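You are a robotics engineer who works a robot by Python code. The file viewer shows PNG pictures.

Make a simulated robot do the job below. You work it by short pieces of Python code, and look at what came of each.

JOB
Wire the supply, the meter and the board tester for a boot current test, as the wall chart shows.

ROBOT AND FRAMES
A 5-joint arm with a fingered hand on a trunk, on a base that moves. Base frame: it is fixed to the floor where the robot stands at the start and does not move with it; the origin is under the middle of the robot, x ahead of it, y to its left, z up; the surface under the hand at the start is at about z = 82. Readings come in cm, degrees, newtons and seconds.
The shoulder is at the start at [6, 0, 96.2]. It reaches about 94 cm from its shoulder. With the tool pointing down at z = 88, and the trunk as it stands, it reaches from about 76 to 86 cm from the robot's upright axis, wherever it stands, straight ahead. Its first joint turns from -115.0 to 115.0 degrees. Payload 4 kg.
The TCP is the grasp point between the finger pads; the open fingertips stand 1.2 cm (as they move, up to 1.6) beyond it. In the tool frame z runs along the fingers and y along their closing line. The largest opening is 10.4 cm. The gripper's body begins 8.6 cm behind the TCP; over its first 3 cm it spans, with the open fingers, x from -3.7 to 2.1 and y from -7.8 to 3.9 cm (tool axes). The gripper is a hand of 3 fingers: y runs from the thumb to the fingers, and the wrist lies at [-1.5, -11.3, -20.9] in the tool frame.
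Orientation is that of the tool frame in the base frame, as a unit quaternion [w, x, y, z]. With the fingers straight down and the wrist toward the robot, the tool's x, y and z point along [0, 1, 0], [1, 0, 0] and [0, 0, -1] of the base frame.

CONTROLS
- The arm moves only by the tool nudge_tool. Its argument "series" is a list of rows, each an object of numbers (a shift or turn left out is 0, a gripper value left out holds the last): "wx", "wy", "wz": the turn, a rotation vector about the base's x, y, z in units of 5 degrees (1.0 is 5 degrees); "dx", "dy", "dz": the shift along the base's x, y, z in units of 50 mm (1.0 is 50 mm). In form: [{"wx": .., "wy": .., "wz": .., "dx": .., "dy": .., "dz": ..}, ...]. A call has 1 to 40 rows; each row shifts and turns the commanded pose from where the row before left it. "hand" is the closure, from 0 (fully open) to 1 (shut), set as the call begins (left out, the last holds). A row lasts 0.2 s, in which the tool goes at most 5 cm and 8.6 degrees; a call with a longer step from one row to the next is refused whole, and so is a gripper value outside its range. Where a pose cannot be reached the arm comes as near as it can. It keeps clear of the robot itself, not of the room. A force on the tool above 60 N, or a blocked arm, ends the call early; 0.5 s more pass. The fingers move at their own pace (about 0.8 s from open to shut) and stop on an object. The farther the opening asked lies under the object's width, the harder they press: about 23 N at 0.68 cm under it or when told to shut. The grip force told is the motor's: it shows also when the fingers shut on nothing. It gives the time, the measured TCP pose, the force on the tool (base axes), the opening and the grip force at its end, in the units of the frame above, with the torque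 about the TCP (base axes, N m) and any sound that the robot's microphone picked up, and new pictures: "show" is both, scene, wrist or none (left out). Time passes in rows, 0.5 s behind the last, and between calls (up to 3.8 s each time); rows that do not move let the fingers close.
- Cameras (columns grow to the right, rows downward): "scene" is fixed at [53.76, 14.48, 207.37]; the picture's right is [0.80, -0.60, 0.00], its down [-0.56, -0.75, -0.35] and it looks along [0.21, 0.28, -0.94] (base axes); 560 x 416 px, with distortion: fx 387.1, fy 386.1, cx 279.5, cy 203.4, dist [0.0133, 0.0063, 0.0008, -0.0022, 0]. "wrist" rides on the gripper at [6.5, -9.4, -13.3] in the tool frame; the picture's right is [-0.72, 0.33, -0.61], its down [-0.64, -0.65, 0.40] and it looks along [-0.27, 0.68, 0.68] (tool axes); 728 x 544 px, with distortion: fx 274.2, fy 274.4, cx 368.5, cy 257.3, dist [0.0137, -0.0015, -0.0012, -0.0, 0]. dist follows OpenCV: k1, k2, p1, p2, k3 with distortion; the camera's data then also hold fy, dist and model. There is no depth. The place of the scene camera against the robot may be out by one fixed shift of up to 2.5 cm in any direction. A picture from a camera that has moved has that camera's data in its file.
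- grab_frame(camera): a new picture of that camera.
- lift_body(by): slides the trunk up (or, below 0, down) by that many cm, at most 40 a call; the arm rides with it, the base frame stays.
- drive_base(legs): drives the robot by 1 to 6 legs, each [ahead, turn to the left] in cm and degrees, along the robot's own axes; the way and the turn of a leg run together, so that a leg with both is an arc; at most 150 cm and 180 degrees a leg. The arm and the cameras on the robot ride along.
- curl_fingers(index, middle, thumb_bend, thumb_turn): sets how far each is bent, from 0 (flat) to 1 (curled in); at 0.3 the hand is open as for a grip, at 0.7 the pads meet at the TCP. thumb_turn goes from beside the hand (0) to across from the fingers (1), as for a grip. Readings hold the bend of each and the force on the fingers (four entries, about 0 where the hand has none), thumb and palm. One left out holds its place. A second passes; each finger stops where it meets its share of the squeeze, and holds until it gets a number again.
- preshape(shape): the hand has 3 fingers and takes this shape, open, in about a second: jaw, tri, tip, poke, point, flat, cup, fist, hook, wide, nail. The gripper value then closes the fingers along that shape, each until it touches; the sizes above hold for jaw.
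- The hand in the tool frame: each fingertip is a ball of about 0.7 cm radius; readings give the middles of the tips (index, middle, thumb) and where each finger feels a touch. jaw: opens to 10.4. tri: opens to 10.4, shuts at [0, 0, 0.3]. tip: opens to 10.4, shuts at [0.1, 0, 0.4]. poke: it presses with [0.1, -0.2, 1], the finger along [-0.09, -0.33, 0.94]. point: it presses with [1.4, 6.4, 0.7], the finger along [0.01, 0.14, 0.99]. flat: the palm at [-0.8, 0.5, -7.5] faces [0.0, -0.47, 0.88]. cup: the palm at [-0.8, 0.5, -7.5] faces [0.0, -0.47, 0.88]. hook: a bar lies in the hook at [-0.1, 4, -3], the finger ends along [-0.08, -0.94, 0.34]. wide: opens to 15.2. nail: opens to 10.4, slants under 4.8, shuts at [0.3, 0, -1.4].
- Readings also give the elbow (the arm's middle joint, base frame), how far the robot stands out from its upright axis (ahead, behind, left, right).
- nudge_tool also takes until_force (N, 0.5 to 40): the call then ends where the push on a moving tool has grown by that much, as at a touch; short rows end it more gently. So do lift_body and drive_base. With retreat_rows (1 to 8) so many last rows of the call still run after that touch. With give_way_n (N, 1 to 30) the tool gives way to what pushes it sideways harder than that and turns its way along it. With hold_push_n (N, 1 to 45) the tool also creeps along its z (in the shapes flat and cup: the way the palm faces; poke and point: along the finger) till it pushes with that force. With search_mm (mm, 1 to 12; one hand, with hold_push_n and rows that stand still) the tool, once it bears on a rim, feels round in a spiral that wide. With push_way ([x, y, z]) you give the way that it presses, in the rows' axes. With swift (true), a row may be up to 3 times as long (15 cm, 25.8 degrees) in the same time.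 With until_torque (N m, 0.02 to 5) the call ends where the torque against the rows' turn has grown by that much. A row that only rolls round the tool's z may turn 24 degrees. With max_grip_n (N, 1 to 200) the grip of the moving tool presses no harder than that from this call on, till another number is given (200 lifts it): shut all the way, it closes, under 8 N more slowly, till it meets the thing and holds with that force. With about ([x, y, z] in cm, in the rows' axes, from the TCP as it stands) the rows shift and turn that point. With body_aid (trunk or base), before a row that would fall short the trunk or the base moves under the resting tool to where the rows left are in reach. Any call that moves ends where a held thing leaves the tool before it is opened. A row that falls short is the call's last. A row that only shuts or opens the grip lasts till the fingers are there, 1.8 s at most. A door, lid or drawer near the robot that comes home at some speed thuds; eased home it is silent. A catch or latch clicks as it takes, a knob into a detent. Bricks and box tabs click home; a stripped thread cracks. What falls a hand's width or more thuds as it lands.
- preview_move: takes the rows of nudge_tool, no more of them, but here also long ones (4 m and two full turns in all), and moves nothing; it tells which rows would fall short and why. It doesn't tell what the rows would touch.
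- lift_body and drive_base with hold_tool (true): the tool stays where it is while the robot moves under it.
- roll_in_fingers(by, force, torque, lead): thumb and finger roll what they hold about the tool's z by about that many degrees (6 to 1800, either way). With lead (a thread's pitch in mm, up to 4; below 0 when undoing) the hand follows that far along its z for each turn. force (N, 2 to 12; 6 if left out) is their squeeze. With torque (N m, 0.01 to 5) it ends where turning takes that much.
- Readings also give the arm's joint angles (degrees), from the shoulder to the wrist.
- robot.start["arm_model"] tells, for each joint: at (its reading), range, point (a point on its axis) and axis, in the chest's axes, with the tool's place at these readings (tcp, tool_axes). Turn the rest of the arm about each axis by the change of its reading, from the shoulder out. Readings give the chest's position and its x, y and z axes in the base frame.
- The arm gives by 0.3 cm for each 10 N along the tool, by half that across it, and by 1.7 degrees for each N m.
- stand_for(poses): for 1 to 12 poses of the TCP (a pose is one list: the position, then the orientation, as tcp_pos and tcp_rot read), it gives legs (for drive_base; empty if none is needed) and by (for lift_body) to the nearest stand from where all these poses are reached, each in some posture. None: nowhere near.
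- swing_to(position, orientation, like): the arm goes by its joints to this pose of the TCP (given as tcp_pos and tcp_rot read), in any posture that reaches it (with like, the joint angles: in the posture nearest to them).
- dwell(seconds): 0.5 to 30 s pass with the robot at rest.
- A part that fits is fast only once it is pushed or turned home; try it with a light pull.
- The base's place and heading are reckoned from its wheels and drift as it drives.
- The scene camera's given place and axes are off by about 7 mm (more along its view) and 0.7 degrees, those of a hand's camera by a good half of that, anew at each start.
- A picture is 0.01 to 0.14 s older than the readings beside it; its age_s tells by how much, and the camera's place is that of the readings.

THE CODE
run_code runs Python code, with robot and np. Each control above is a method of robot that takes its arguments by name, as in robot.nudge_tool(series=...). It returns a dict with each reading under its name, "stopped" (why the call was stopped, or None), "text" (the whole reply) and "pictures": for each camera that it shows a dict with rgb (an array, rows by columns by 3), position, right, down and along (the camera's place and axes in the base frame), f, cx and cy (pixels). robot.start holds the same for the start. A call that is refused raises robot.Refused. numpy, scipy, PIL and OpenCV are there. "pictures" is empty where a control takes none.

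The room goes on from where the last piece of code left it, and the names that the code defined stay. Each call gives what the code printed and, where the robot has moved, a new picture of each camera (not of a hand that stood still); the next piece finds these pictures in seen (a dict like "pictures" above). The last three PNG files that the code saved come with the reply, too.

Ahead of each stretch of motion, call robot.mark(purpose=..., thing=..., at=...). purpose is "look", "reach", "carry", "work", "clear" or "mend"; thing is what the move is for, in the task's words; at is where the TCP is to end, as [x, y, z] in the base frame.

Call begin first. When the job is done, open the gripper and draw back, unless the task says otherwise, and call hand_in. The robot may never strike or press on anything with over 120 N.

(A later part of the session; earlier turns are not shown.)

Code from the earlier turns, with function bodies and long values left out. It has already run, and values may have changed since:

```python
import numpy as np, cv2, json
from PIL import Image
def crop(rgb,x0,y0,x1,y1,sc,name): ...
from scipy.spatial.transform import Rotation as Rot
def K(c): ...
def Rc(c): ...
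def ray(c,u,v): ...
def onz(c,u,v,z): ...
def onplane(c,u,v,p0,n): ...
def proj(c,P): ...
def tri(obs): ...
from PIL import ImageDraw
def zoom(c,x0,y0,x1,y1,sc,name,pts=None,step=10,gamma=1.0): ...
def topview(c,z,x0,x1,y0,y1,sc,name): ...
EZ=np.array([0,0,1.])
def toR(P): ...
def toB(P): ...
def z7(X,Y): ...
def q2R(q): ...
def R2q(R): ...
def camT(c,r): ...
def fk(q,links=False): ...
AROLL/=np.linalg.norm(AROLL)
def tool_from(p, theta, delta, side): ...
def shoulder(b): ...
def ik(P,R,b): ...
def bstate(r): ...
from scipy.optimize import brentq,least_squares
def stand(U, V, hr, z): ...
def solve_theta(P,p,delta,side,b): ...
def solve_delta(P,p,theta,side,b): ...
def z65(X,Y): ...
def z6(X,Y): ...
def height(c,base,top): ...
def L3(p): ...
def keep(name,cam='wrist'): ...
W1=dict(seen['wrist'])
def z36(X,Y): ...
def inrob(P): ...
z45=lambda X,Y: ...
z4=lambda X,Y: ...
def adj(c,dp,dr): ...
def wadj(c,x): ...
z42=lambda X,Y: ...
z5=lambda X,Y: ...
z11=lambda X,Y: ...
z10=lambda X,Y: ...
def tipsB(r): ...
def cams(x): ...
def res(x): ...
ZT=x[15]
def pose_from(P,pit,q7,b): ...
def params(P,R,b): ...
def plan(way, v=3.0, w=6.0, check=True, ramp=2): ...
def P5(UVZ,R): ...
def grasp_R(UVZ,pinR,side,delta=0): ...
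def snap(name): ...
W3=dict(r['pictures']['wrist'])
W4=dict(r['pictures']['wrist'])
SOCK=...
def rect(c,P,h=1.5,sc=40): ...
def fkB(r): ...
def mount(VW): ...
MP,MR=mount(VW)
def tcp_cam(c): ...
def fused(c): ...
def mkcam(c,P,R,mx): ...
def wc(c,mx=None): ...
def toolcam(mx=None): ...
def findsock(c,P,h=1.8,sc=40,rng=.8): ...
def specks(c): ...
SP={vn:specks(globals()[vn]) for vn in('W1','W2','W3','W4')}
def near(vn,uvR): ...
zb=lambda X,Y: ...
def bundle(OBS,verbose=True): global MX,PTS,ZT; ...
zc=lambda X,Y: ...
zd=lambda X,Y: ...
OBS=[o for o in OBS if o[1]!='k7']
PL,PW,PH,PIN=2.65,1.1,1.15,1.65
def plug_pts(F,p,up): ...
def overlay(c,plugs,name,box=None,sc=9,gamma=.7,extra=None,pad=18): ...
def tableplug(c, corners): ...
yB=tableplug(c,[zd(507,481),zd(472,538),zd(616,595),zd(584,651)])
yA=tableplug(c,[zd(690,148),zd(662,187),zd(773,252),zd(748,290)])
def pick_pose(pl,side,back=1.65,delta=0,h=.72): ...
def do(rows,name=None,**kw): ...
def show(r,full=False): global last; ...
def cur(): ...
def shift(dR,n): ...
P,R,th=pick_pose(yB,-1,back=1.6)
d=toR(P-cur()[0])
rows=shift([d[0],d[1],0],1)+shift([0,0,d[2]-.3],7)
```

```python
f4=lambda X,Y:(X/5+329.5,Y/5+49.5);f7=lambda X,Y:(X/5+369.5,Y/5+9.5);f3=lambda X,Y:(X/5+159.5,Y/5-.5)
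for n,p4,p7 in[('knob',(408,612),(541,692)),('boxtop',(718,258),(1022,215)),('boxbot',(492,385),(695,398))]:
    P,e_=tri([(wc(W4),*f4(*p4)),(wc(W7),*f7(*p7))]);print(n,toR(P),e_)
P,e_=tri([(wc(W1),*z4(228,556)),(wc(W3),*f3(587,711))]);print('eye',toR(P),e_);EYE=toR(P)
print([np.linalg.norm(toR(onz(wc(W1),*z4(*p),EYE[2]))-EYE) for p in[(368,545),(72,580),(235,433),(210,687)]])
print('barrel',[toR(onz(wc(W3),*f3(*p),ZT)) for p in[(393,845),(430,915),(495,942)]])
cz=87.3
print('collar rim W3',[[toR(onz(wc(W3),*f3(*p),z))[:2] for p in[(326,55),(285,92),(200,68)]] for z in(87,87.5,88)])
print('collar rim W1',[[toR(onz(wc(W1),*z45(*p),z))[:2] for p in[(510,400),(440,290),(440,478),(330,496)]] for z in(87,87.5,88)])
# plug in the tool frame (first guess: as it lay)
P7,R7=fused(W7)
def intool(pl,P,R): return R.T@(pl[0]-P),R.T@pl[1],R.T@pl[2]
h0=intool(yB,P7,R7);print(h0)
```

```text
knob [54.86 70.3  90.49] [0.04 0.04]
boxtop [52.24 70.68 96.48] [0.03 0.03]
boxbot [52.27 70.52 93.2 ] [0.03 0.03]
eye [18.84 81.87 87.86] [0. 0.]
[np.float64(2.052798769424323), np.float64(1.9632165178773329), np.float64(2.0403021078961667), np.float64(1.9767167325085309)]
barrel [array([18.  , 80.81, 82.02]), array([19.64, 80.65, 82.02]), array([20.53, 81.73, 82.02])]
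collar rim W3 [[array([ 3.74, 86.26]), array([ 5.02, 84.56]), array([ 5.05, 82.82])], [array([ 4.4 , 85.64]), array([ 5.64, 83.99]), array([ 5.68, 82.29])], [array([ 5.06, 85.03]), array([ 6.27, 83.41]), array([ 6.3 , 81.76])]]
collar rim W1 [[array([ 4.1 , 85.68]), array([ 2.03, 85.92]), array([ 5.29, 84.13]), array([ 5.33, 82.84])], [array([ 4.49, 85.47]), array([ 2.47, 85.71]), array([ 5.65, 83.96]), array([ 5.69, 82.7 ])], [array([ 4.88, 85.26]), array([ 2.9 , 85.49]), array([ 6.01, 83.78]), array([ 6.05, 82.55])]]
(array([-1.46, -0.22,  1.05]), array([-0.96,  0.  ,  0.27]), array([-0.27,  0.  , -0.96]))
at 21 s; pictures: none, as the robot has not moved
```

```python
def insert_pose(hp,tipR,dirR=(0,1,0)):
    # hp: plug in tool frame; tipR: where the pin's tip is to be (room)
    p=toB(np.array(dirR,float));p/=np.linalg.norm(p);pt=hp[1]/np.linalg.norm(hp[1]);tip=hp[0]+PIN*pt
    Ra=Rot.align_vectors([p,-EZ],[pt,AROLL],weights=[1e4,1])[0].as_matrix()
    def mk(a):
        R=Rot.from_rotvec(p*np.radians(a)).as_matrix()@Ra;return toB(tipR)-R@tip,R
    a=brentq(lambda a:ik(*mk(a),cur()[2])['err'],-55,55);return mk(a)
def describe(P,R):
    k=ik(P,R,cur()[2]);print('tcp',toR(P),'y dip',round(float(np.degrees(np.arcsin(-R[2,1]))),1),'q',k['q'],'D',round(k['D'],1),'cam',toR(P+R@MP))
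hp=(h0[0]+[0,.24,0],h0[1],h0[2])
Ph,Rh=insert_pose(hp,SOCK['tP']+[0,-2.5,3.5]);describe(Ph,Rh)
p0=params(*cur());e=params(Ph,Rh,cur()[2])
w1=p0.copy();w1[:3]+=toB([-.3,0,3]);w2=.5*(p0+e);w2[:3]=toB([42,67,94])
rows=plan([w1,w2,e],v=2.5,w=5);print(robot.preview_move(series=rows)['text'])
robot.mark(purpose='carry',thing='yellow lead plug to board tester PLUS',at=L3(Ph))
do(rows,'W8')
overlay(toolcam()|{'rgb':W8['rgb']},[hp],'a.png',box=[290,250,410,370],sc=8,extra=proj(toolcam(),last['fingertips']))
```

```text
tcp [26.65 84.22 90.18] y dip 33.4 q [-72.26  64.78   0.    82.1    0.    19.59 -79.52] D 57.3 cam [ 28.58  74.44 104.57]
rows 25 qmin [-72.26  44.25   0.    82.11   0.   -65.95 -79.53  29.07] qmax [-29.08  70.42   0.   143.12   0.    19.57 -25.16  57.25]
every row is in reach
fingertips at the last pose, as now bent (base frame): [[63.1, 61.2, 89.4], [60.7, 61.7, 95.2], [64.7, 60.5, 90.7]]
t 26.5 tcpR [26.74 84.1  90.19] F_R [ 0.41 -0.12  1.  ] T [0.0, -0.04, -0.01] w 0.98 grip 22.5 stopped None
  q [-72.2, 64.7, 0.0, 82.1, 0.0, 19.8, -80.1] base [45.57, 3.47, 8.6] chest z 130.15 ff [20.7, 0.1, 0.1, 0.1, 20.6, 0.1] tips [[0.13, 1.02, 0.33], [-0.8, -0.34, -5.85], [0.1, -1.0, 0.15]]
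   touch [[0.1, 0.73, 0.31], None, [0.11, -0.45, 0.24]]
a.png px = (X/8+289.5, Y/8+249.5)
at 27 s; pictures: scene, wrist, a.png
```

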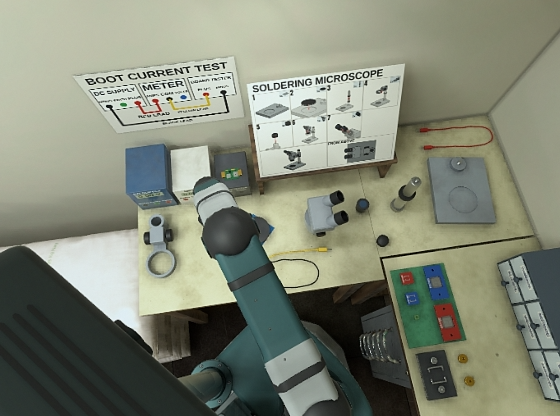

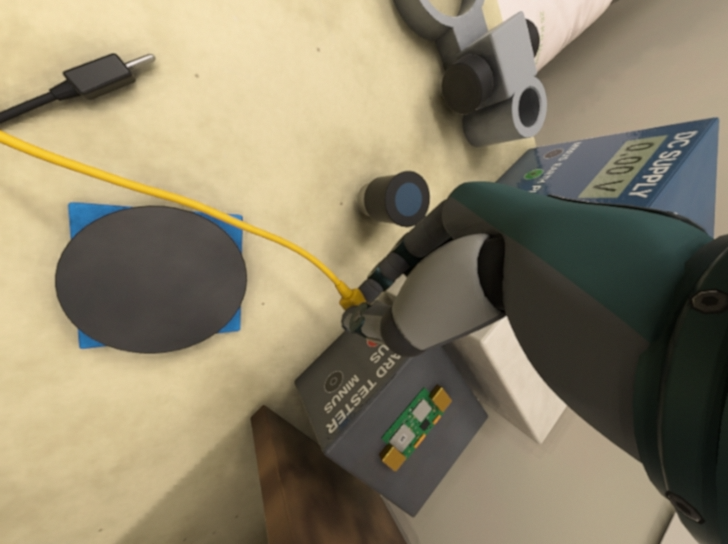

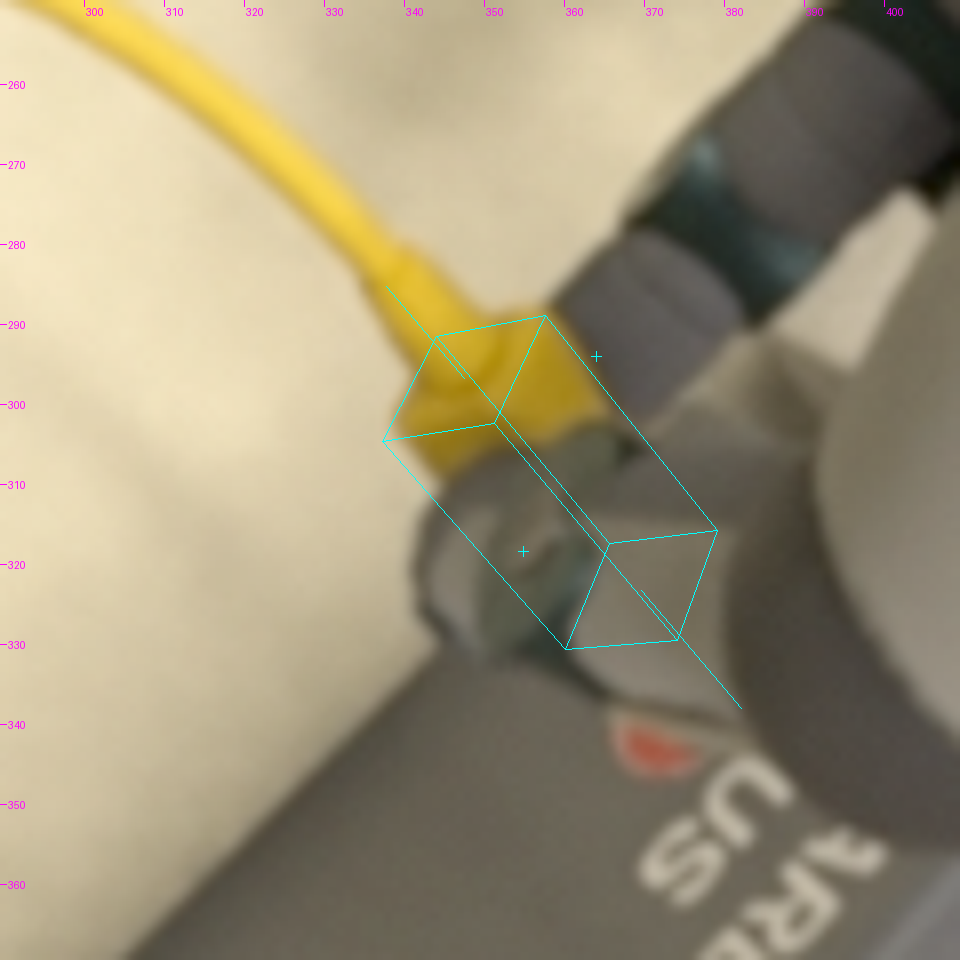

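```python
DIM=dict(L=2.65,W=1.15,H=1.15,rb=.1,r0=.42,r1=.3,Lc=1.05)
SPH=np.array([[np.cos(a)*np.cos(b_),np.sin(a)*np.cos(b_),np.sin(b_)] for a in np.linspace(0,2*np.pi,8,endpoint=False) for b_ in(-1.2,-.6,0,.6,1.2)])
TT=np.linspace(0,2*np.pi,24,endpoint=False)
def parts(pl,D,pin=False):
    F,p,up=pl;p=p/np.linalg.norm(p);l=np.cross(up,p);l/=np.linalg.norm(l);u=np.cross(p,l);rb=D['rb']
    C=np.array([F-a*p+b_*(D['W']/2-rb)*l+c_*(D['H']/2-rb)*u for a in(rb,D['L']-rb) for b_ in(-1,1) for c_ in(-1,1)])
    ring=np.cos(TT)[:,None]*l+np.sin(TT)[:,None]*u
    out=[(C[:,None]+rb*SPH[None]).reshape(-1,3),np.vstack([F-D['L']*p+D['r0']*ring,F-(D['L']+D['Lc'])*p+D['r1']*ring])]
    if pin: out.append(np.vstack([F+.2*ring,F+(PIN-.2)*p+.2*SPH]))
    return out
def sdf_poly(H,X):
    A=H;B=np.roll(H,-1,0);E=B-A;n=np.c_[E[:,1],-E[:,0]];n/=np.linalg.norm(n,axis=1)[:,None]+1e-12
    if ((H.mean(0)-A)*n).sum(1).mean()>0: n=-n
    return (X@n.T-(A*n).sum(1)).max(1)
from scipy.spatial import ConvexHull
from scipy.special import erf
def render(c,pl,D,X,sig=.9,pin=False):
    d=np.full(len(X),1e9)
    for Q in parts(pl,D,pin):
        uv=proj(c,Q);d=np.minimum(d,sdf_poly(uv[ConvexHull(uv).vertices],X))
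    return .5-.5*erf(d/sig/np.sqrt(2)),d
def colmap(rgb,col):
    f=np.asarray(rgb).astype(float)
    if col=='y': return 1-f[...,2]/(.5*(f[...,0]+f[...,1])+1)
    if col=='r': return 1-.5*(f[...,1]+f[...,2])/(f[...,0]+1)
def outline(c,pl,name,box,sc=10,pin=True,extra=None,gamma=.7):
    zoom(c,*box,sc,name,gamma=gamma,pts=extra);im=Image.open(name);d=ImageDraw.Draw(im)
    for Q in parts(pl,DIM,pin):
        uv=proj(c,Q);H=(uv[ConvexHull(uv).vertices]-np.array(box[:2])+.5)*sc;d.line([tuple(h) for h in H]+[tuple(H[0])],fill=(0,255,255))
    im.save(name)
m=colmap(W8['rgb'],'y');zoom(np.repeat(np.clip(m,0,1)[...,None]*255,3,2),320,265,400,345,10,'a.png')
m4=colmap(W4['rgb'],'y');zoom(np.repeat(np.clip(m4,0,1)[...,None]*255,3,2),270,275,340,345,10,'b.png')
print(np.round(m[296,332:368],2));print(np.round(m4[312,282:324],2))
zoom(W8,325,270,395,340,14,'c.png',gamma=.8)
```

```text
a.png px = (X/10+319.5, Y/10+264.5)
b.png px = (X/10+269.5, Y/10+274.5)
[0.27 0.27 0.27 0.27 0.27 0.27 0.27 0.28 0.35 0.51 0.76 0.88 0.92 0.91 0.9  0.9  0.89 0.92 0.97 0.96 0.93 0.9  0.89 0.91 0.93 0.92 0.92 0.92 0.9
 0.86 0.78 0.69 0.59 0.38 0.22 0.15]
[0.32 0.31 0.31 0.32 0.33 0.39 0.48 0.61 0.71 0.76 0.81 0.82 0.85 0.87 0.89 0.88 0.86 0.86 0.86 0.85 0.86 0.87 0.87 0.87 0.87 0.87 0.88 0.88 0.88
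 0.88 0.87 0.87 0.85 0.8  0.72 0.61 0.49 0.39 0.34 0.31 0.3  0.3 ]
c.png px = (X/14+324.5, Y/14+269.5)
at 27 s; pictures: a.png, b.png, c.png
```

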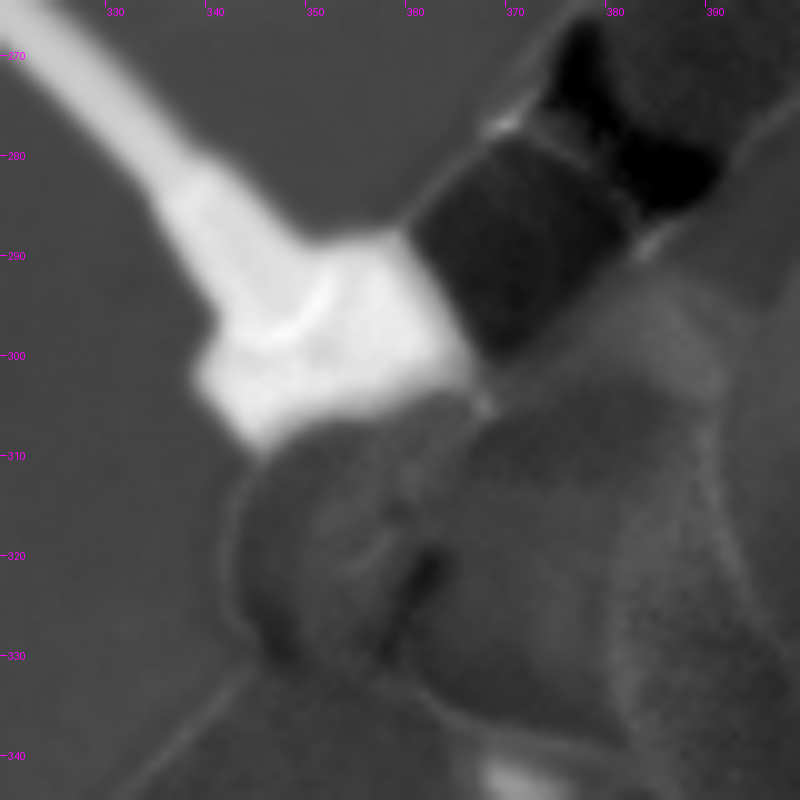

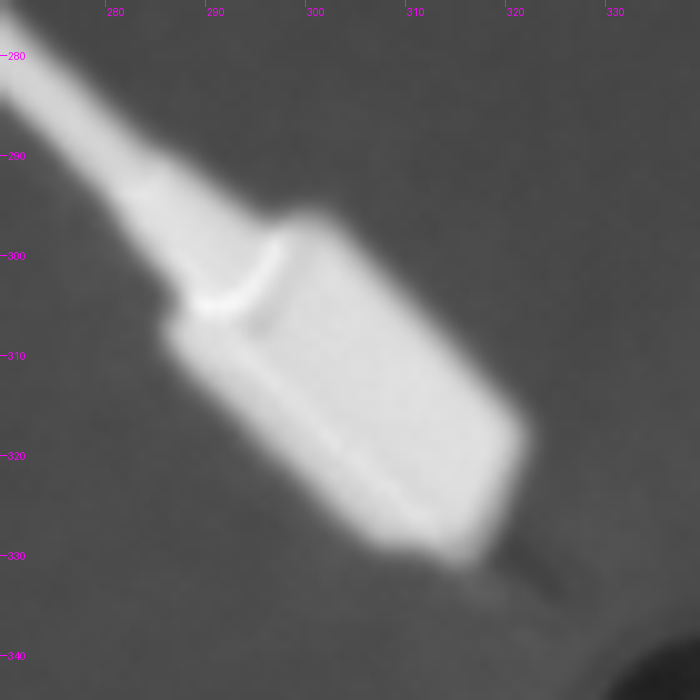

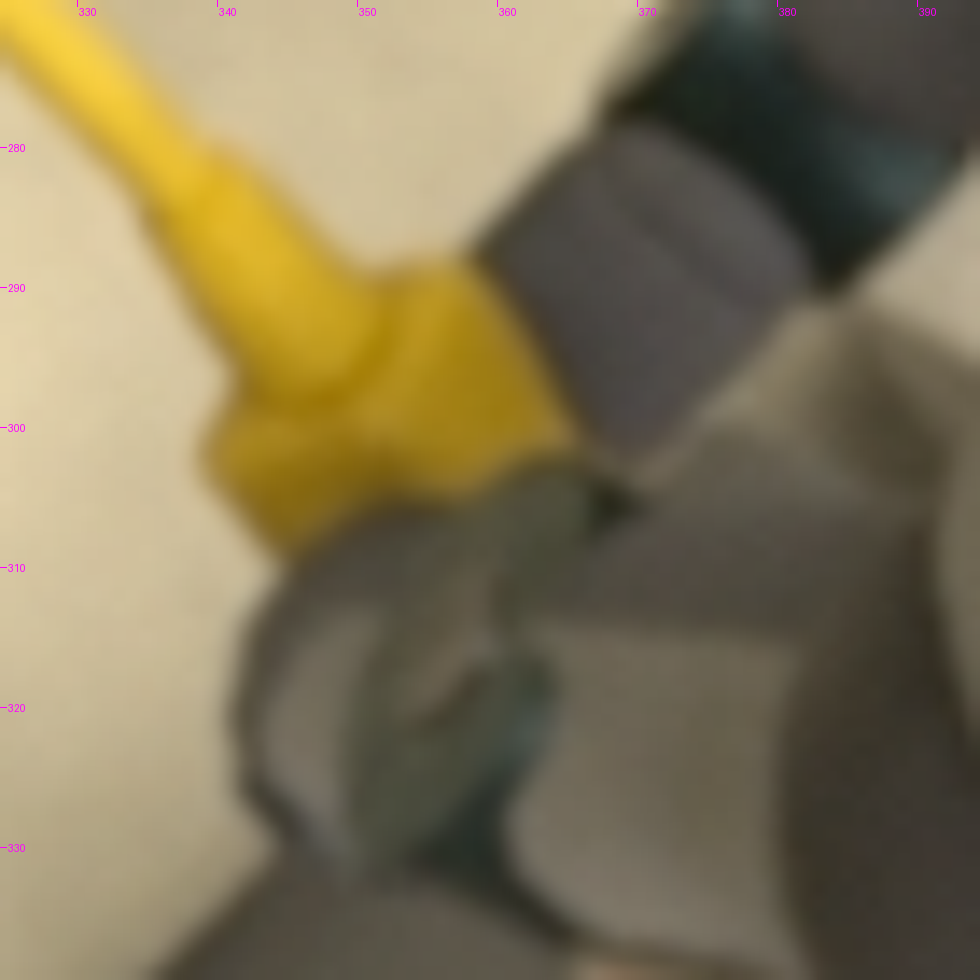

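```python
from matplotlib.path import Path as MPath
```

```text
Traceback (most recent call last):
  File "code32", line 2, in <module>
    from matplotlib.path import Path as MPath
ModuleNotFoundError: No module named 'matplotlib'
at 27 s; pictures: none, as the robot has not moved
```

```python
def move_pl(pl,x):
    F,p,up=pl;R=Rot.from_rotvec(np.radians(x[3:6])).as_matrix();C=F-1.6*p
    return C+x[:3]+1.6*(R@p),R@p,R@up
def samples(c,pl,col,excl=(),band=4.0,cut=.25):
    uv=proj(c,plug_pts(*pl));x0,y0=(uv.min(0)-10).astype(int);x1,y1=(uv.max(0)+10).astype(int)
    yy,xx=np.mgrid[y0:y1,x0:x1];X=np.c_[xx.ravel(),yy.ravel()].astype(float);m=colmap(c['rgb'],col)
    _,d=render(c,pl,DIM,X);ok=np.abs(d)<band
    a,b_=proj(c,[pl[0]-(DIM['L']+DIM['Lc']-cut)*pl[1],pl[0]]);ok&=((X-a)@(b_-a))>0
    for poly in excl:
        poly=np.array(poly,'float32');ok&=np.array([cv2.pointPolygonTest(poly,(float(p[0]),float(p[1])),False)<0 for p in X])
    bg=cv2.erode(cv2.GaussianBlur(m,(0,0),.8),np.ones((7,7)));fg=np.percentile(m[y0:y1,x0:x1].ravel()[d<-2],85)
    X=X[ok];i=(X[:,1].astype(int),X[:,0].astype(int));bgv=np.minimum(bg[i]+.01,.33)
    return X,np.clip((m[i]-bgv)/(fg-bgv),0,1)
keys=['L','W','H','rb','r0','r1']
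th5=[(335,312),(358,310),(363,316),(395,314),(395,360),(330,360)];th6=[(335,322),(352,319),(362,322),(395,318),(395,360),(330,360)]
VS=[(wc(W4),[]),(wc(W5),[th5]),(wc(W6),[th6])];SM=[samples(c,yB,'y',ex) for c,ex in VS]
def res(x):
    D=dict(DIM);D.update(zip(keys,x[6:12]));pl=move_pl(yB,x[:6]);r=[x[:3]/.3,x[3:6]/4,x[12:18]/.6,[(x[9]-.1)/.05]]
    for i,((c,_),(X,m)) in enumerate(zip(VS,SM)): r.append((render(c,pl,D,X+x[12+2*i:14+2*i],sig=1.2)[0]-m)/.15)
    return np.concatenate(r)
sol=least_squares(res,np.r_[np.zeros(6),[DIM[k] for k in keys],np.zeros(6)],loss='soft_l1',diff_step=None,x_scale=np.r_[[.1]*3,[2]*3,[.05]*6,[.5]*6]);print(sol.x,sol.cost)
DIM.update(zip(keys,sol.x[6:12]));yB2=move_pl(yB,sol.x[:6]);print(toR(yB2[0]),toR(yB2[1]),toR(yB2[2]))
def fit_hand(c,h,col,excl,pin_uv=None,verbose=True,sp=6.):
    T=toolcam()|{'rgb':c['rgb']};ti,tt=np.array(c['r']['fingertips'][0]),np.array(c['r']['fingertips'][2]);n=(ti-tt)/np.linalg.norm(ti-tt)
    for it in range(2):
        X,m=samples(T,h,col,excl)
        def res(x):
            pl=move_pl(h,x);l=np.cross(pl[2],pl[1]);l*=np.sign(l[1]);mid=(ti+tt)/2
            r=[(render(T,pl,DIM,X,sig=1.2)[0]-m)/.25,[(l@(pl[0]-mid)-.08)/.07,(pl[1]@n)/np.radians(2.5),(pl[2]@n)/np.radians(8)],x[:3]/.3,x[3:6]/sp]
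            if pin_uv is not None: r.append((proj(T,pl[0]+(PIN-.2)*pl[1])[0]-pin_uv)/.3)
            return np.concatenate(r)
        sol=least_squares(res,np.zeros(6),loss='soft_l1',x_scale=np.r_[[.1]*3,[2]*3]);h=move_pl(h,sol.x)
    if verbose: print('front',h[0],'axis',h[1],'up',h[2],'tip',h[0]+PIN*h[1],'theta',np.degrees(np.arcsin(h[1][2])),'cost',sol.cost)
    return h
th8=[(338,312),(345,307),(351,303),(357,302),(362,299),(370,299),(400,299),(400,360),(335,360)]
hp=fit_hand(W8,hp,'y',[th8]);outline(toolcam()|{'rgb':W8['rgb']},hp,'a.png',[320,265,400,350])
for k in('tM',):
    uv,im,bs=findsock(wc(W8),SOCK[k],rng=.5);print(uv,bs);OBS.append(('W8',k,*uv))
Image.fromarray(im).resize((432,432)).save('b.png')
SP['W8']=specks(W8);print([tuple(np.round(p[:2],1).tolist()) for uv,p in SP['W8']])
```

```text
[ 0.12 -0.07  0.02  5.06  2.79  4.04  2.89  1.21  1.23  0.27  0.42  0.26 -0.59  0.36 -0.1  -0.28  1.23  0.03] 219.3153837190278
[58.46 58.55 82.48] [ 1.    0.01 -0.09] [ 0.09 -0.05  0.99]
front [-1.3   0.54  1.45] axis [-0.86  0.2   0.47] up [-0.47  0.06 -0.88] tip [-2.71  0.88  2.23] theta 28.341905540286035 cost 22.793626702435645
a.png px = (X/10+319.5, Y/10+264.5)
[333.13 381.16] (np.float64(60.17486432511909), np.float64(0.15600000000000014), np.float64(-0.08399999999999992), np.float64(0.795))
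[(16.1, 70.3), (31.0, 65.1), (24.7, 68.2), (34.3, 66.9), (10.7, 80.7), (34.2, 67.1), (34.1, 67.3), (34.7, 67.1), (34.0, 67.5), (34.5, 67.5), (34.3, 67.9), (34.1, 68.3), (33.7, 68.9), (33.5, 69.2), (33.2, 69.8), (33.0, 70.1), (32.7, 70.6), (31.1, 72.0), (30.9, 72.2), (36.4, 68.6), (36.4, 69.3), (36.5, 69.5), (28.1, 78.8), (27.8, 79.4), (27.5, 80.1), (27.2, 80.7), (27.0, 81.4), (26.8, 82.2), (24.8, 84.5), (31.9, 82.6), (46.5, 84.8), (50.1, 87.6)]
at 27 s; pictures: a.png, b.png
```

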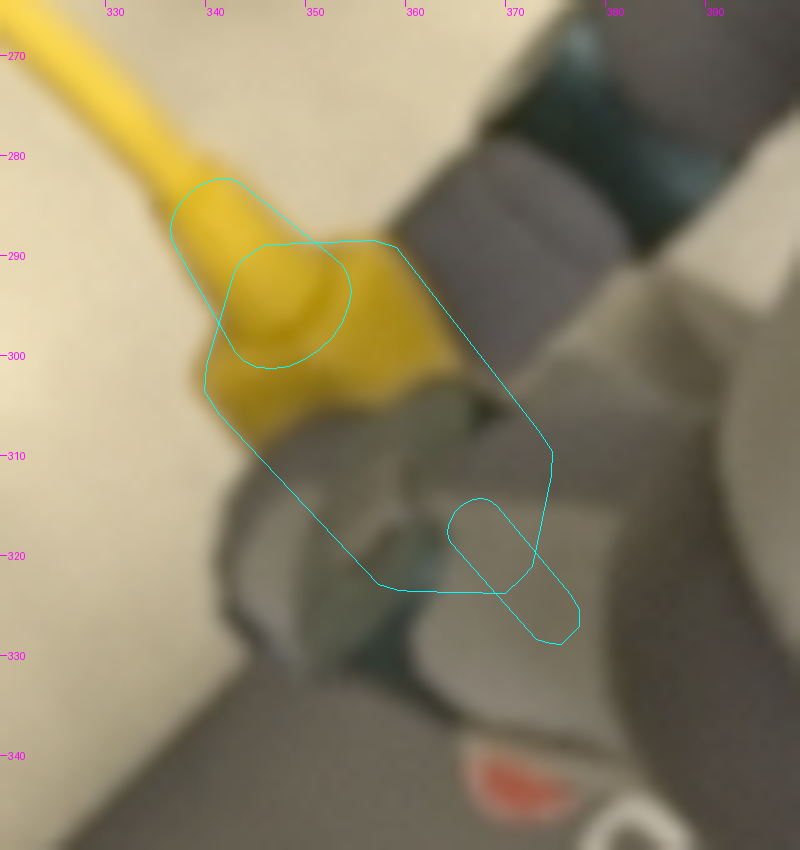

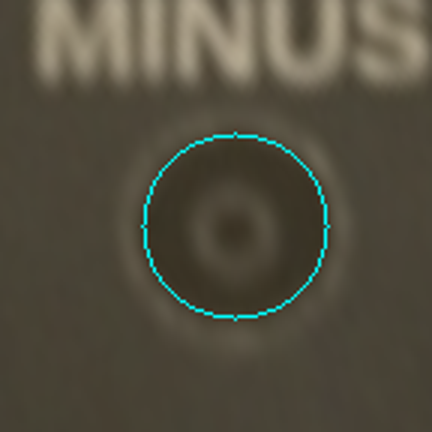

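```python
DIM=dict(L=2.7,W=1.15,H=1.15,rb=.1,r0=.42,r1=.28,Lc=1.05)
VS=[(wc(W4),[],0),(wc(W6),[th6],0),(wc(W4),[],1)];PLS=[yB,yA];SM=[samples(c,PLS[j],'y',ex) for c,ex,j in VS]
def res(x):
    D=dict(DIM);D.update(L=x[0],W=x[1],H=x[1],r0=x[2],r1=x[3],rb=x[4]);r=[x[11:13]/.6,[(x[4]-.1)/.01]]
    for i,((c,_,j),(X,m)) in enumerate(zip(VS,SM)):
        pl=move_pl(PLS[j],np.array([x[5+3*j],x[6+3*j],0,0,0,x[7+3*j]]));r.append((render(c,pl,D,X+(x[11:13] if i==1 else 0),sig=1.2)[0]-m)/.15)
    return np.concatenate(r)
sol=least_squares(res,np.r_[2.7,1.15,.42,.28,.1,np.zeros(8)],loss='soft_l1',x_scale=np.r_[[.05]*5,.1,.1,2,.1,.1,2,.5,.5]);x=sol.x;print(x,sol.cost)
DIM.update(L=x[0],W=x[1],H=x[1],r0=x[2],r1=x[3],rb=x[4])
yB2=move_pl(yB,np.array([x[5],x[6],0,0,0,x[7]]));yA2=move_pl(yA,np.array([x[8],x[9],0,0,0,x[10]]));print(toR(yB2[0]),toR(yB2[1]),toR(yA2[0]),toR(yA2[1]))
def fit_hand(c,h,col,excl,pin_uv=None,verbose=True,sp=4.,sy=1.0):
    T=toolcam()|{'rgb':c['rgb']};ti,tt=np.array(c['r']['fingertips'][0]),np.array(c['r']['fingertips'][2]);n=(ti-tt)/np.linalg.norm(ti-tt);h0=h
    x=np.zeros(6)
    for it in range(2):
        X,m=samples(T,move_pl(h0,x),col,excl)
        def res(x):
            pl=move_pl(h0,x);l=np.cross(pl[2],pl[1]);l*=np.sign(l[1]);mid=(ti+tt)/2
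            r=[(render(T,pl,DIM,X,sig=1.2)[0]-m)/.5,[(l@(pl[0]-mid)-.08)/.07,(pl[1]@n)/np.radians(sy),(pl[2]@n)/np.radians(8)],x[:3]/.25,[x[3]/10,x[4]/sp,x[5]/10]]
            if pin_uv is not None: r.append((proj(T,pl[0]+(PIN-.2)*pl[1])[0]-pin_uv)/.3)
            return np.concatenate(r)
        sol=least_squares(res,x,x_scale=np.r_[[.1]*3,[2]*3]);x=sol.x
    h=move_pl(h0,x)
    if verbose: print('front',h[0],'axis',h[1],'up',h[2],'tip',h[0]+PIN*h[1],'theta',np.degrees(np.arcsin(h[1][2])),'cost',sol.cost)
    return h
h0=intool(yB2,P7,R7);h0=(h0[0]+[0,.24,0],h0[1],h0[2]);print(h0,h0[0]+PIN*h0[1])
fing=[(360,291),(375,280),(380,305),(358,305)]
th7=[(338,314),(345,309),(351,305),(357,304),(362,302),(370,305),(400,305),(400,360),(335,360)]
h7=fit_hand(W7,h0,'y',[th7]);hp=fit_hand(W8,h0,'y',[th8,fing])
outline(toolcam()|{'rgb':W8['rgb']},hp,'a.png',[320,265,400,350]);outline(toolcam()|{'rgb':W7['rgb']},h7,'b.png',[320,265,400,350])
for nm,pos,vs in[('k8',(16.1,70.3),['W3','W8']),('k9',(24.7,68.1),['W3','W8']),('k2',(31.9,82.6),['W8'])]:
    for vn in vs: OBS.append((vn,nm,*near(vn,np.array(pos))))
uv,im,bs=findsock(wc(W8),SOCK['sM'],rng=.5);print(uv,bs);OBS.append(('W8','sM',*uv));Image.fromarray(im).resize((432,432)).save('c.png')
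bundle(OBS)
```

```text
[ 2.78  1.17  0.43  0.25  0.22  0.14  0.    0.85  0.18  0.06 -0.5   1.49 -0.44] 193.75164665400393
[58.45 58.53 82.59] [ 1.   -0.05  0.  ] [58.33 66.28 82.59] [ 1.   -0.02  0.  ]
(array([-1.57,  0.12,  1.08]), array([-0.96,  0.02,  0.27]), array([-0.27,  0.  , -0.96])) [-3.16  0.15  1.53]
front [-1.47  0.14  0.93] axis [-0.97  0.05  0.24] up [-0.24  0.05 -0.97] tip [-3.07  0.22  1.33] theta 14.010341474543866 cost 7.697205099664255
front [-1.52  0.1   1.01] axis [-0.97 -0.01  0.26] up [-0.26  0.01 -0.96] tip [-3.12  0.09  1.44] theta 15.193817360533288 cost 7.08000664548329
a.png px = (X/10+319.5, Y/10+264.5)
b.png px = (X/10+319.5, Y/10+264.5)
[553.07 153.14] (np.float64(34.81659151737334), np.float64(-0.06799999999999992), np.float64(-0.16399999999999992), np.float64(0.745))
cost 6.9674807451845755 MX [-0.12 -0.09  0.24 -0.11 -0.11 -0.1 ] sd [0.06 0.08 0.09 0.12 0.09 0.1  0.12 0.11 0.14] ZT,V,Zs [81.98 90.07 86.15]
tip res [-0.31 -0.59  0.14 -1.27 -0.1   0.69 -1.15  0.79]
mA [12.99 90.07 86.15] [0.06 0.11 0.14]
mC [16.8  90.07 86.15] [0.06 0.1  0.14]
mV [20.61 90.07 86.15] [0.07 0.1  0.14]
sE [ 3.38 90.07 86.15] [0.08 0.13 0.14]
sM [-0.43 90.06 86.14] [0.09 0.13 0.14]
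sP [ 7.18 90.07 86.14] [0.07 0.12 0.14]
tM [31.83 90.06 86.15] [0.09 0.1  0.14]
tP [27.02 90.07 86.14] [0.08 0.09 0.13]
at 27 s; pictures: a.png, b.png, c.png
```

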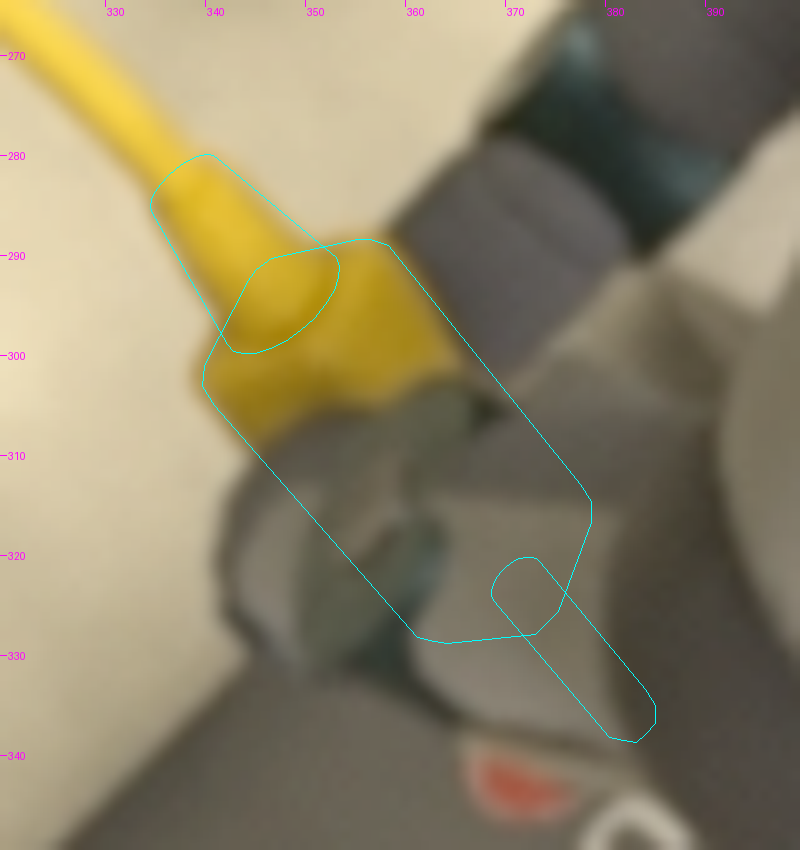

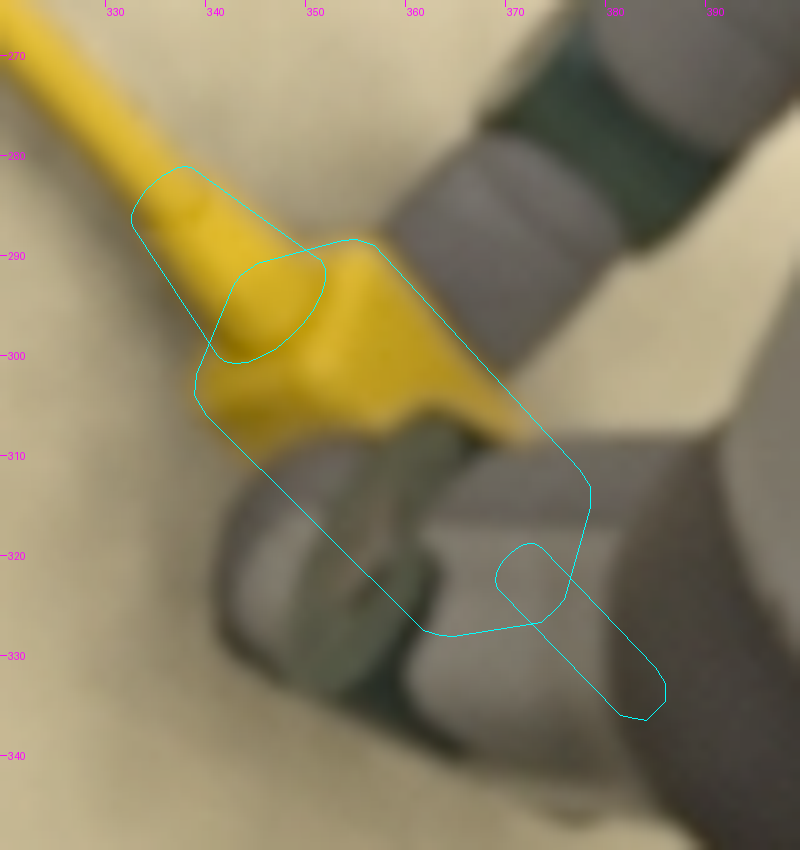

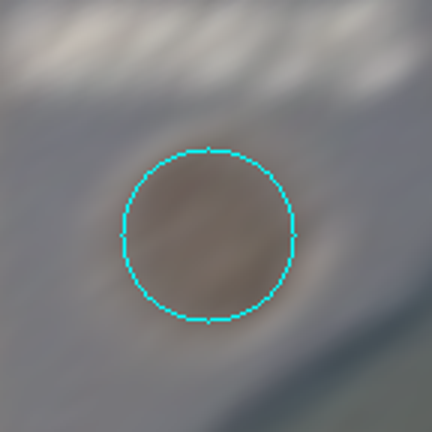

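```python
hp=fit_hand(W8,h0,'y',[th8,fing],sy=2.)
def tipnow(c=None,h=None):
    h=h or hp;P,R=fused(c) if c is not None else cur()[:2]
    return toR(P+R@(h[0]+PIN*h[1])),toR(R@h[1])
Pi,Ri=insert_pose(hp,SOCK['tP']+[0,-.4,0]);describe(Pi,Ri)
Pm,Rm=insert_pose(hp,SOCK['tP']+[0,-1.2,.5])
rows=plan([params(Pm,Rm,cur()[2]),params(Pi,Ri,cur()[2])],v=1.0)
do(rows,'W9',until_force=4);print(tipnow(W9),SOCK['tP'])
outline(toolcam()|{'rgb':W9['rgb']},hp,'a.png',[320,265,420,380],sc=8,extra=proj(wc(W9),[toB(SOCK[k]) for k in('tP','tM')]))
uv,im,bs=findsock(wc(W9),SOCK['tM'],rng=.5);print(uv,bs)
```

```text
front [-1.54  0.12  1.04] axis [-0.96  0.    0.27] up [-0.27  0.01 -0.96] tip [-3.13  0.12  1.48] theta 15.712183751016008 cost 7.027411874382
tcp [26.79 86.25 86.69] y dip 33.6 q [-71.51  72.04   0.    73.13   0.    21.5  -80.16] D 60.2 cam [ 28.64  76.5  101.11]
rows 7 qmin [-72.15  65.07   0.    73.14   0.    19.41 -80.17  57.29] qmax [-71.51  72.03   0.    81.99   0.    21.47 -79.93  60.19]
t 29.0 tcpR [26.65 86.18 86.74] F_R [0.49 0.15 0.2 ] T [0.0, -0.02, 0.01] w 0.98 grip 22.8 stopped None
  q [-71.7, 72.2, 0.0, 72.8, 0.0, 21.7, -80.0] base [45.57, 3.47, 8.6] chest z 130.16 ff [20.7, 0.1, 0.0, 0.1, 20.6, 0.0] tips [[0.13, 1.02, 0.33], [-0.8, -0.34, -5.85], [0.1, -1.0, 0.15]]
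   touch [[0.21, 0.68, 0.29], None, [0.07, -0.5, 0.21]]
(array([26.84, 89.6 , 86.17]), array([-0.,  1., -0.])) [27.02 90.07 86.14]
a.png px = (X/8+319.5, Y/8+264.5)
[333.13 396.98] (np.float64(76.49636822759904), np.float64(0.028000000000000053), np.float64(-0.09999999999999992), np.float64(0.8200000000000001))
at 29 s; pictures: scene, wrist, a.png
```

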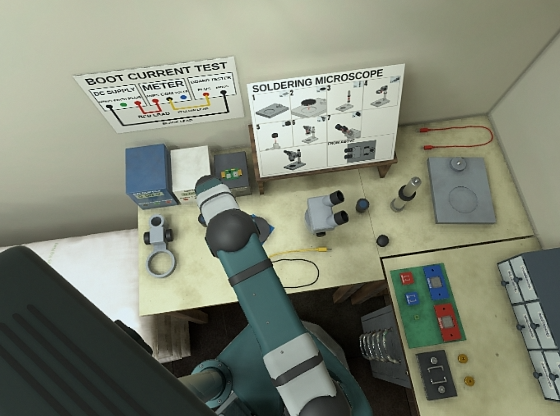

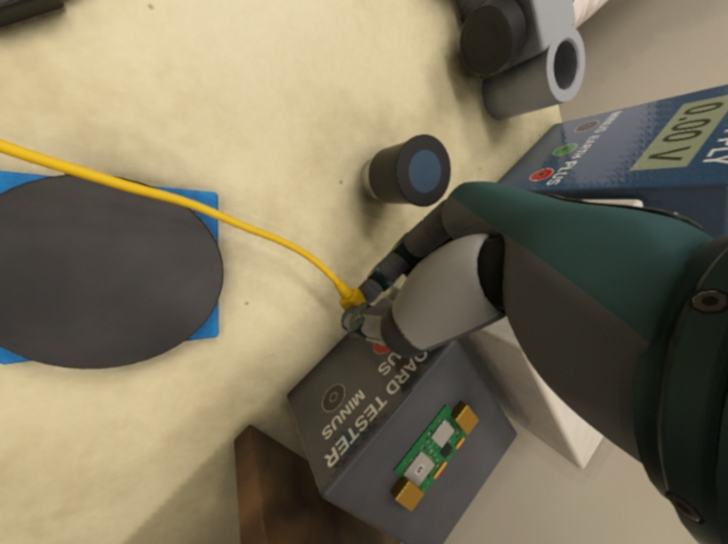

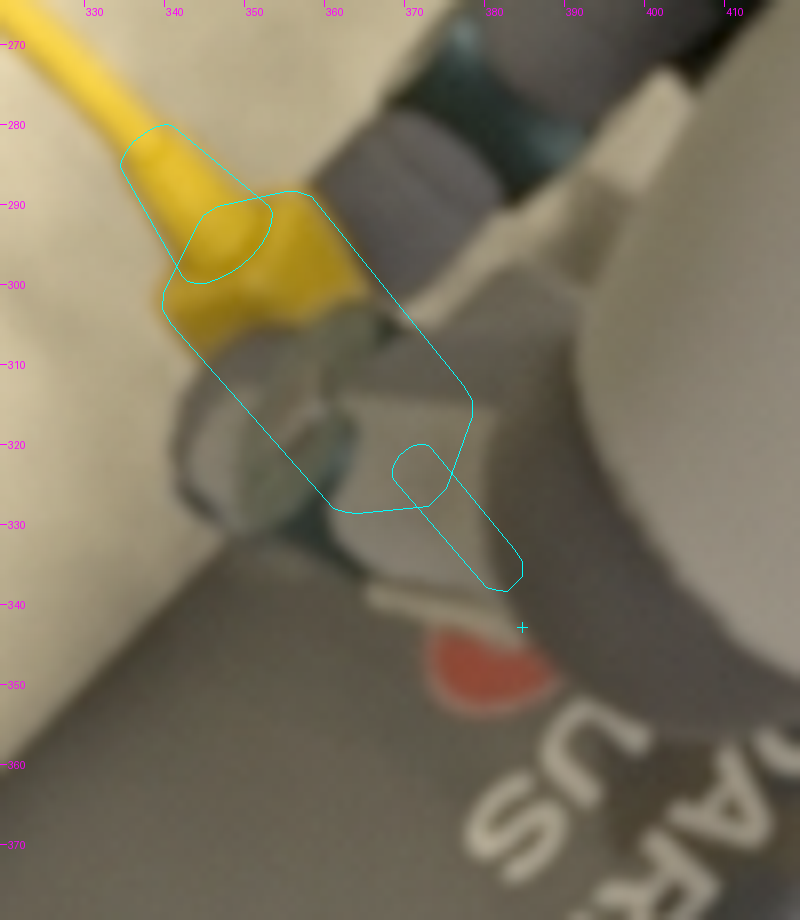

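```python
robot.mark(purpose='work',thing='push yellow plug into board tester PLUS',at=L3(cur()[0]+toB([.2,2.1,-.08])))
do(shift([.19,.1,-.08],1)+shift([0,1.2,0],10),'W10',until_force=4);print(tipnow(W10),SOCK['tP'])
outline(toolcam()|{'rgb':W10['rgb']},hp,'a.png',[320,265,420,380],sc=8,extra=proj(wc(W10),[toB(SOCK[k]) for k in('tP','tM')]))
```

```text
t 30.8 tcpR [26.69 86.55 86.52] F_R [-0.18 -1.13 -0.6 ] T [-0.01, 0.0, 0.0] w 0.96 grip 23.5 stopped stopped in row 7: the force on the tool changed by as much as was asked; the commanded pose now lies on the row's line, as far along as the tool got
  q [-71.4, 72.9, 0.0, 71.7, 0.0, 22.2, -80.3] base [45.57, 3.47, 8.6] chest z 130.15 ff [21.4, 0.0, 0.0, 0.0, 21.0, 0.0] tips [[0.13, 1.02, 0.33], [-0.8, -0.34, -5.85], [-0.16, -1.01, 0.21]]
   touch [[0.01, 0.62, 0.3], None, [0.01, -0.42, 0.19]]
   stopped in row 7 the force on the tool changed by as much as was asked; the commanded pose now lies on the row's line, as far along as the tool got
(array([27.03, 89.92, 85.94]), array([ 0.,  1., -0.])) [27.02 90.07 86.14]
a.png px = (X/8+319.5, Y/8+264.5)
at 31 s; pictures: scene, wrist, a.png
```

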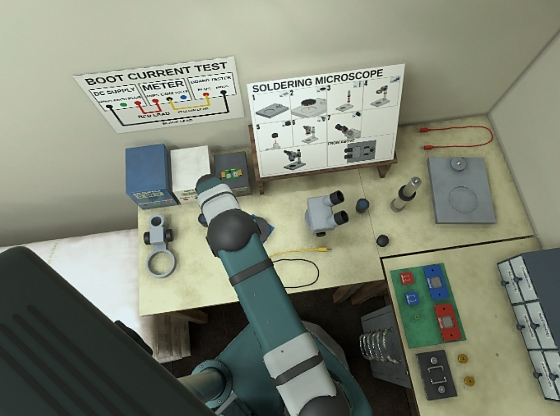

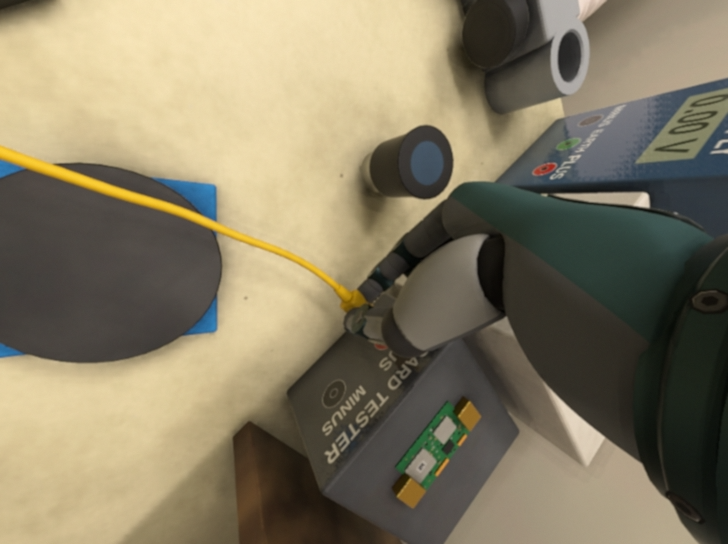

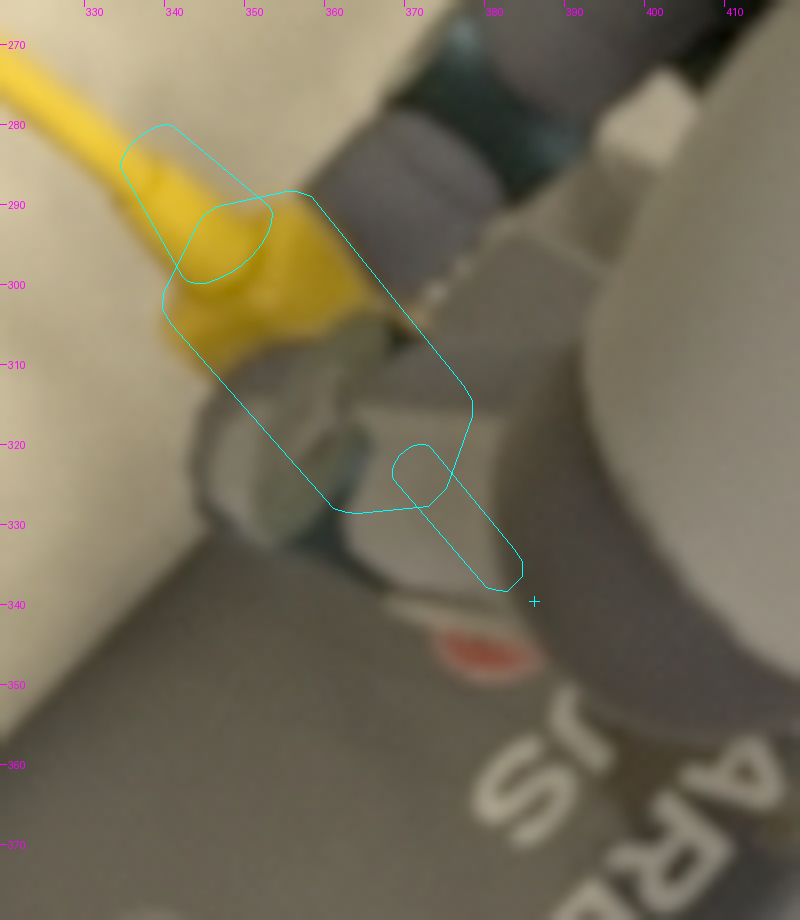

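```python
th10=[(340,314),(346,309),(352,305),(358,304),(363,301),(370,301),(400,301),(400,360),(335,360)]
h10=fit_hand(W10,hp,'y',[th10,fing],sy=2.);print(tipnow(W10,h10))
outline(toolcam()|{'rgb':W10['rgb']},h10,'a.png',[320,265,420,380],sc=8,extra=proj(wc(W10),[toB(SOCK[k]) for k in('tP','tM')]))
uv,im,bs=findsock(wc(W10),SOCK['tM'],rng=.5);print(uv,bs)
print(last['text'])
```

```text
front [-1.58  0.29  0.98] axis [-0.96  0.13  0.26] up [-0.25  0.09 -0.96] tip [-3.16  0.5   1.41] theta 15.221282587792137 cost 3.773692282760333
(array([26.68, 89.92, 85.79]), array([-0.11,  0.99, -0.06]))
a.png px = (X/8+319.5, Y/8+264.5)
[333.36 392.95] (np.float64(74.81467560603895), np.float64(0.012000000000000094), np.float64(-0.22799999999999992), np.float64(0.8200000000000001))
time_s: 30.8
tcp_pos: [64.97, 63.1, 86.52]
tcp_rot: [0.259, -0.516, 0.796, -0.18]
wrist_force: [-0.7, -0.9, -0.6]
ft_torque: [-0.01, 0.0, 0.0]
gripper_width: 0.96
grip_force: 23.5
shape: tip
bend: [0.68, 1.0, 0.67, 1.0]
finger forces: [21.4, 0.0, 0.0, 0.0, 21.0, 0.0]
fingertips: [[0.13, 1.02, 0.33], [-0.8, -0.34, -5.85], [-0.16, -1.01, 0.21]]
touch: [[0.01, 0.62, 0.3], -, [0.01, -0.42, 0.19]]
joint angles: [-71.4, 72.9, 0.0, 71.7, 0.0, 22.2, -80.3]
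elbow: [57.48, 36.75, 136.61]
joints allow a turn about the tool's z of: [0.0, -20.0]
trunk travel left (down, up): [-81.5, 17.5]
robot x, y, heading: [45.57, 3.47, 8.6]
stands out: [30.3, 28.6, 61.4, 32.6]
chest position: [45.47, 3.17, 130.15]
chest axes: [[0.989, 0.1476, 0.0001], [-0.1476, 0.989, -0.0001], [-0.0001, 0.0001, 1.0]]
stopped in row 7: the force on the tool changed by as much as was asked; the commanded pose now lies on the row's line, as far along as the tool got
at 31 s; pictures: a.png
```

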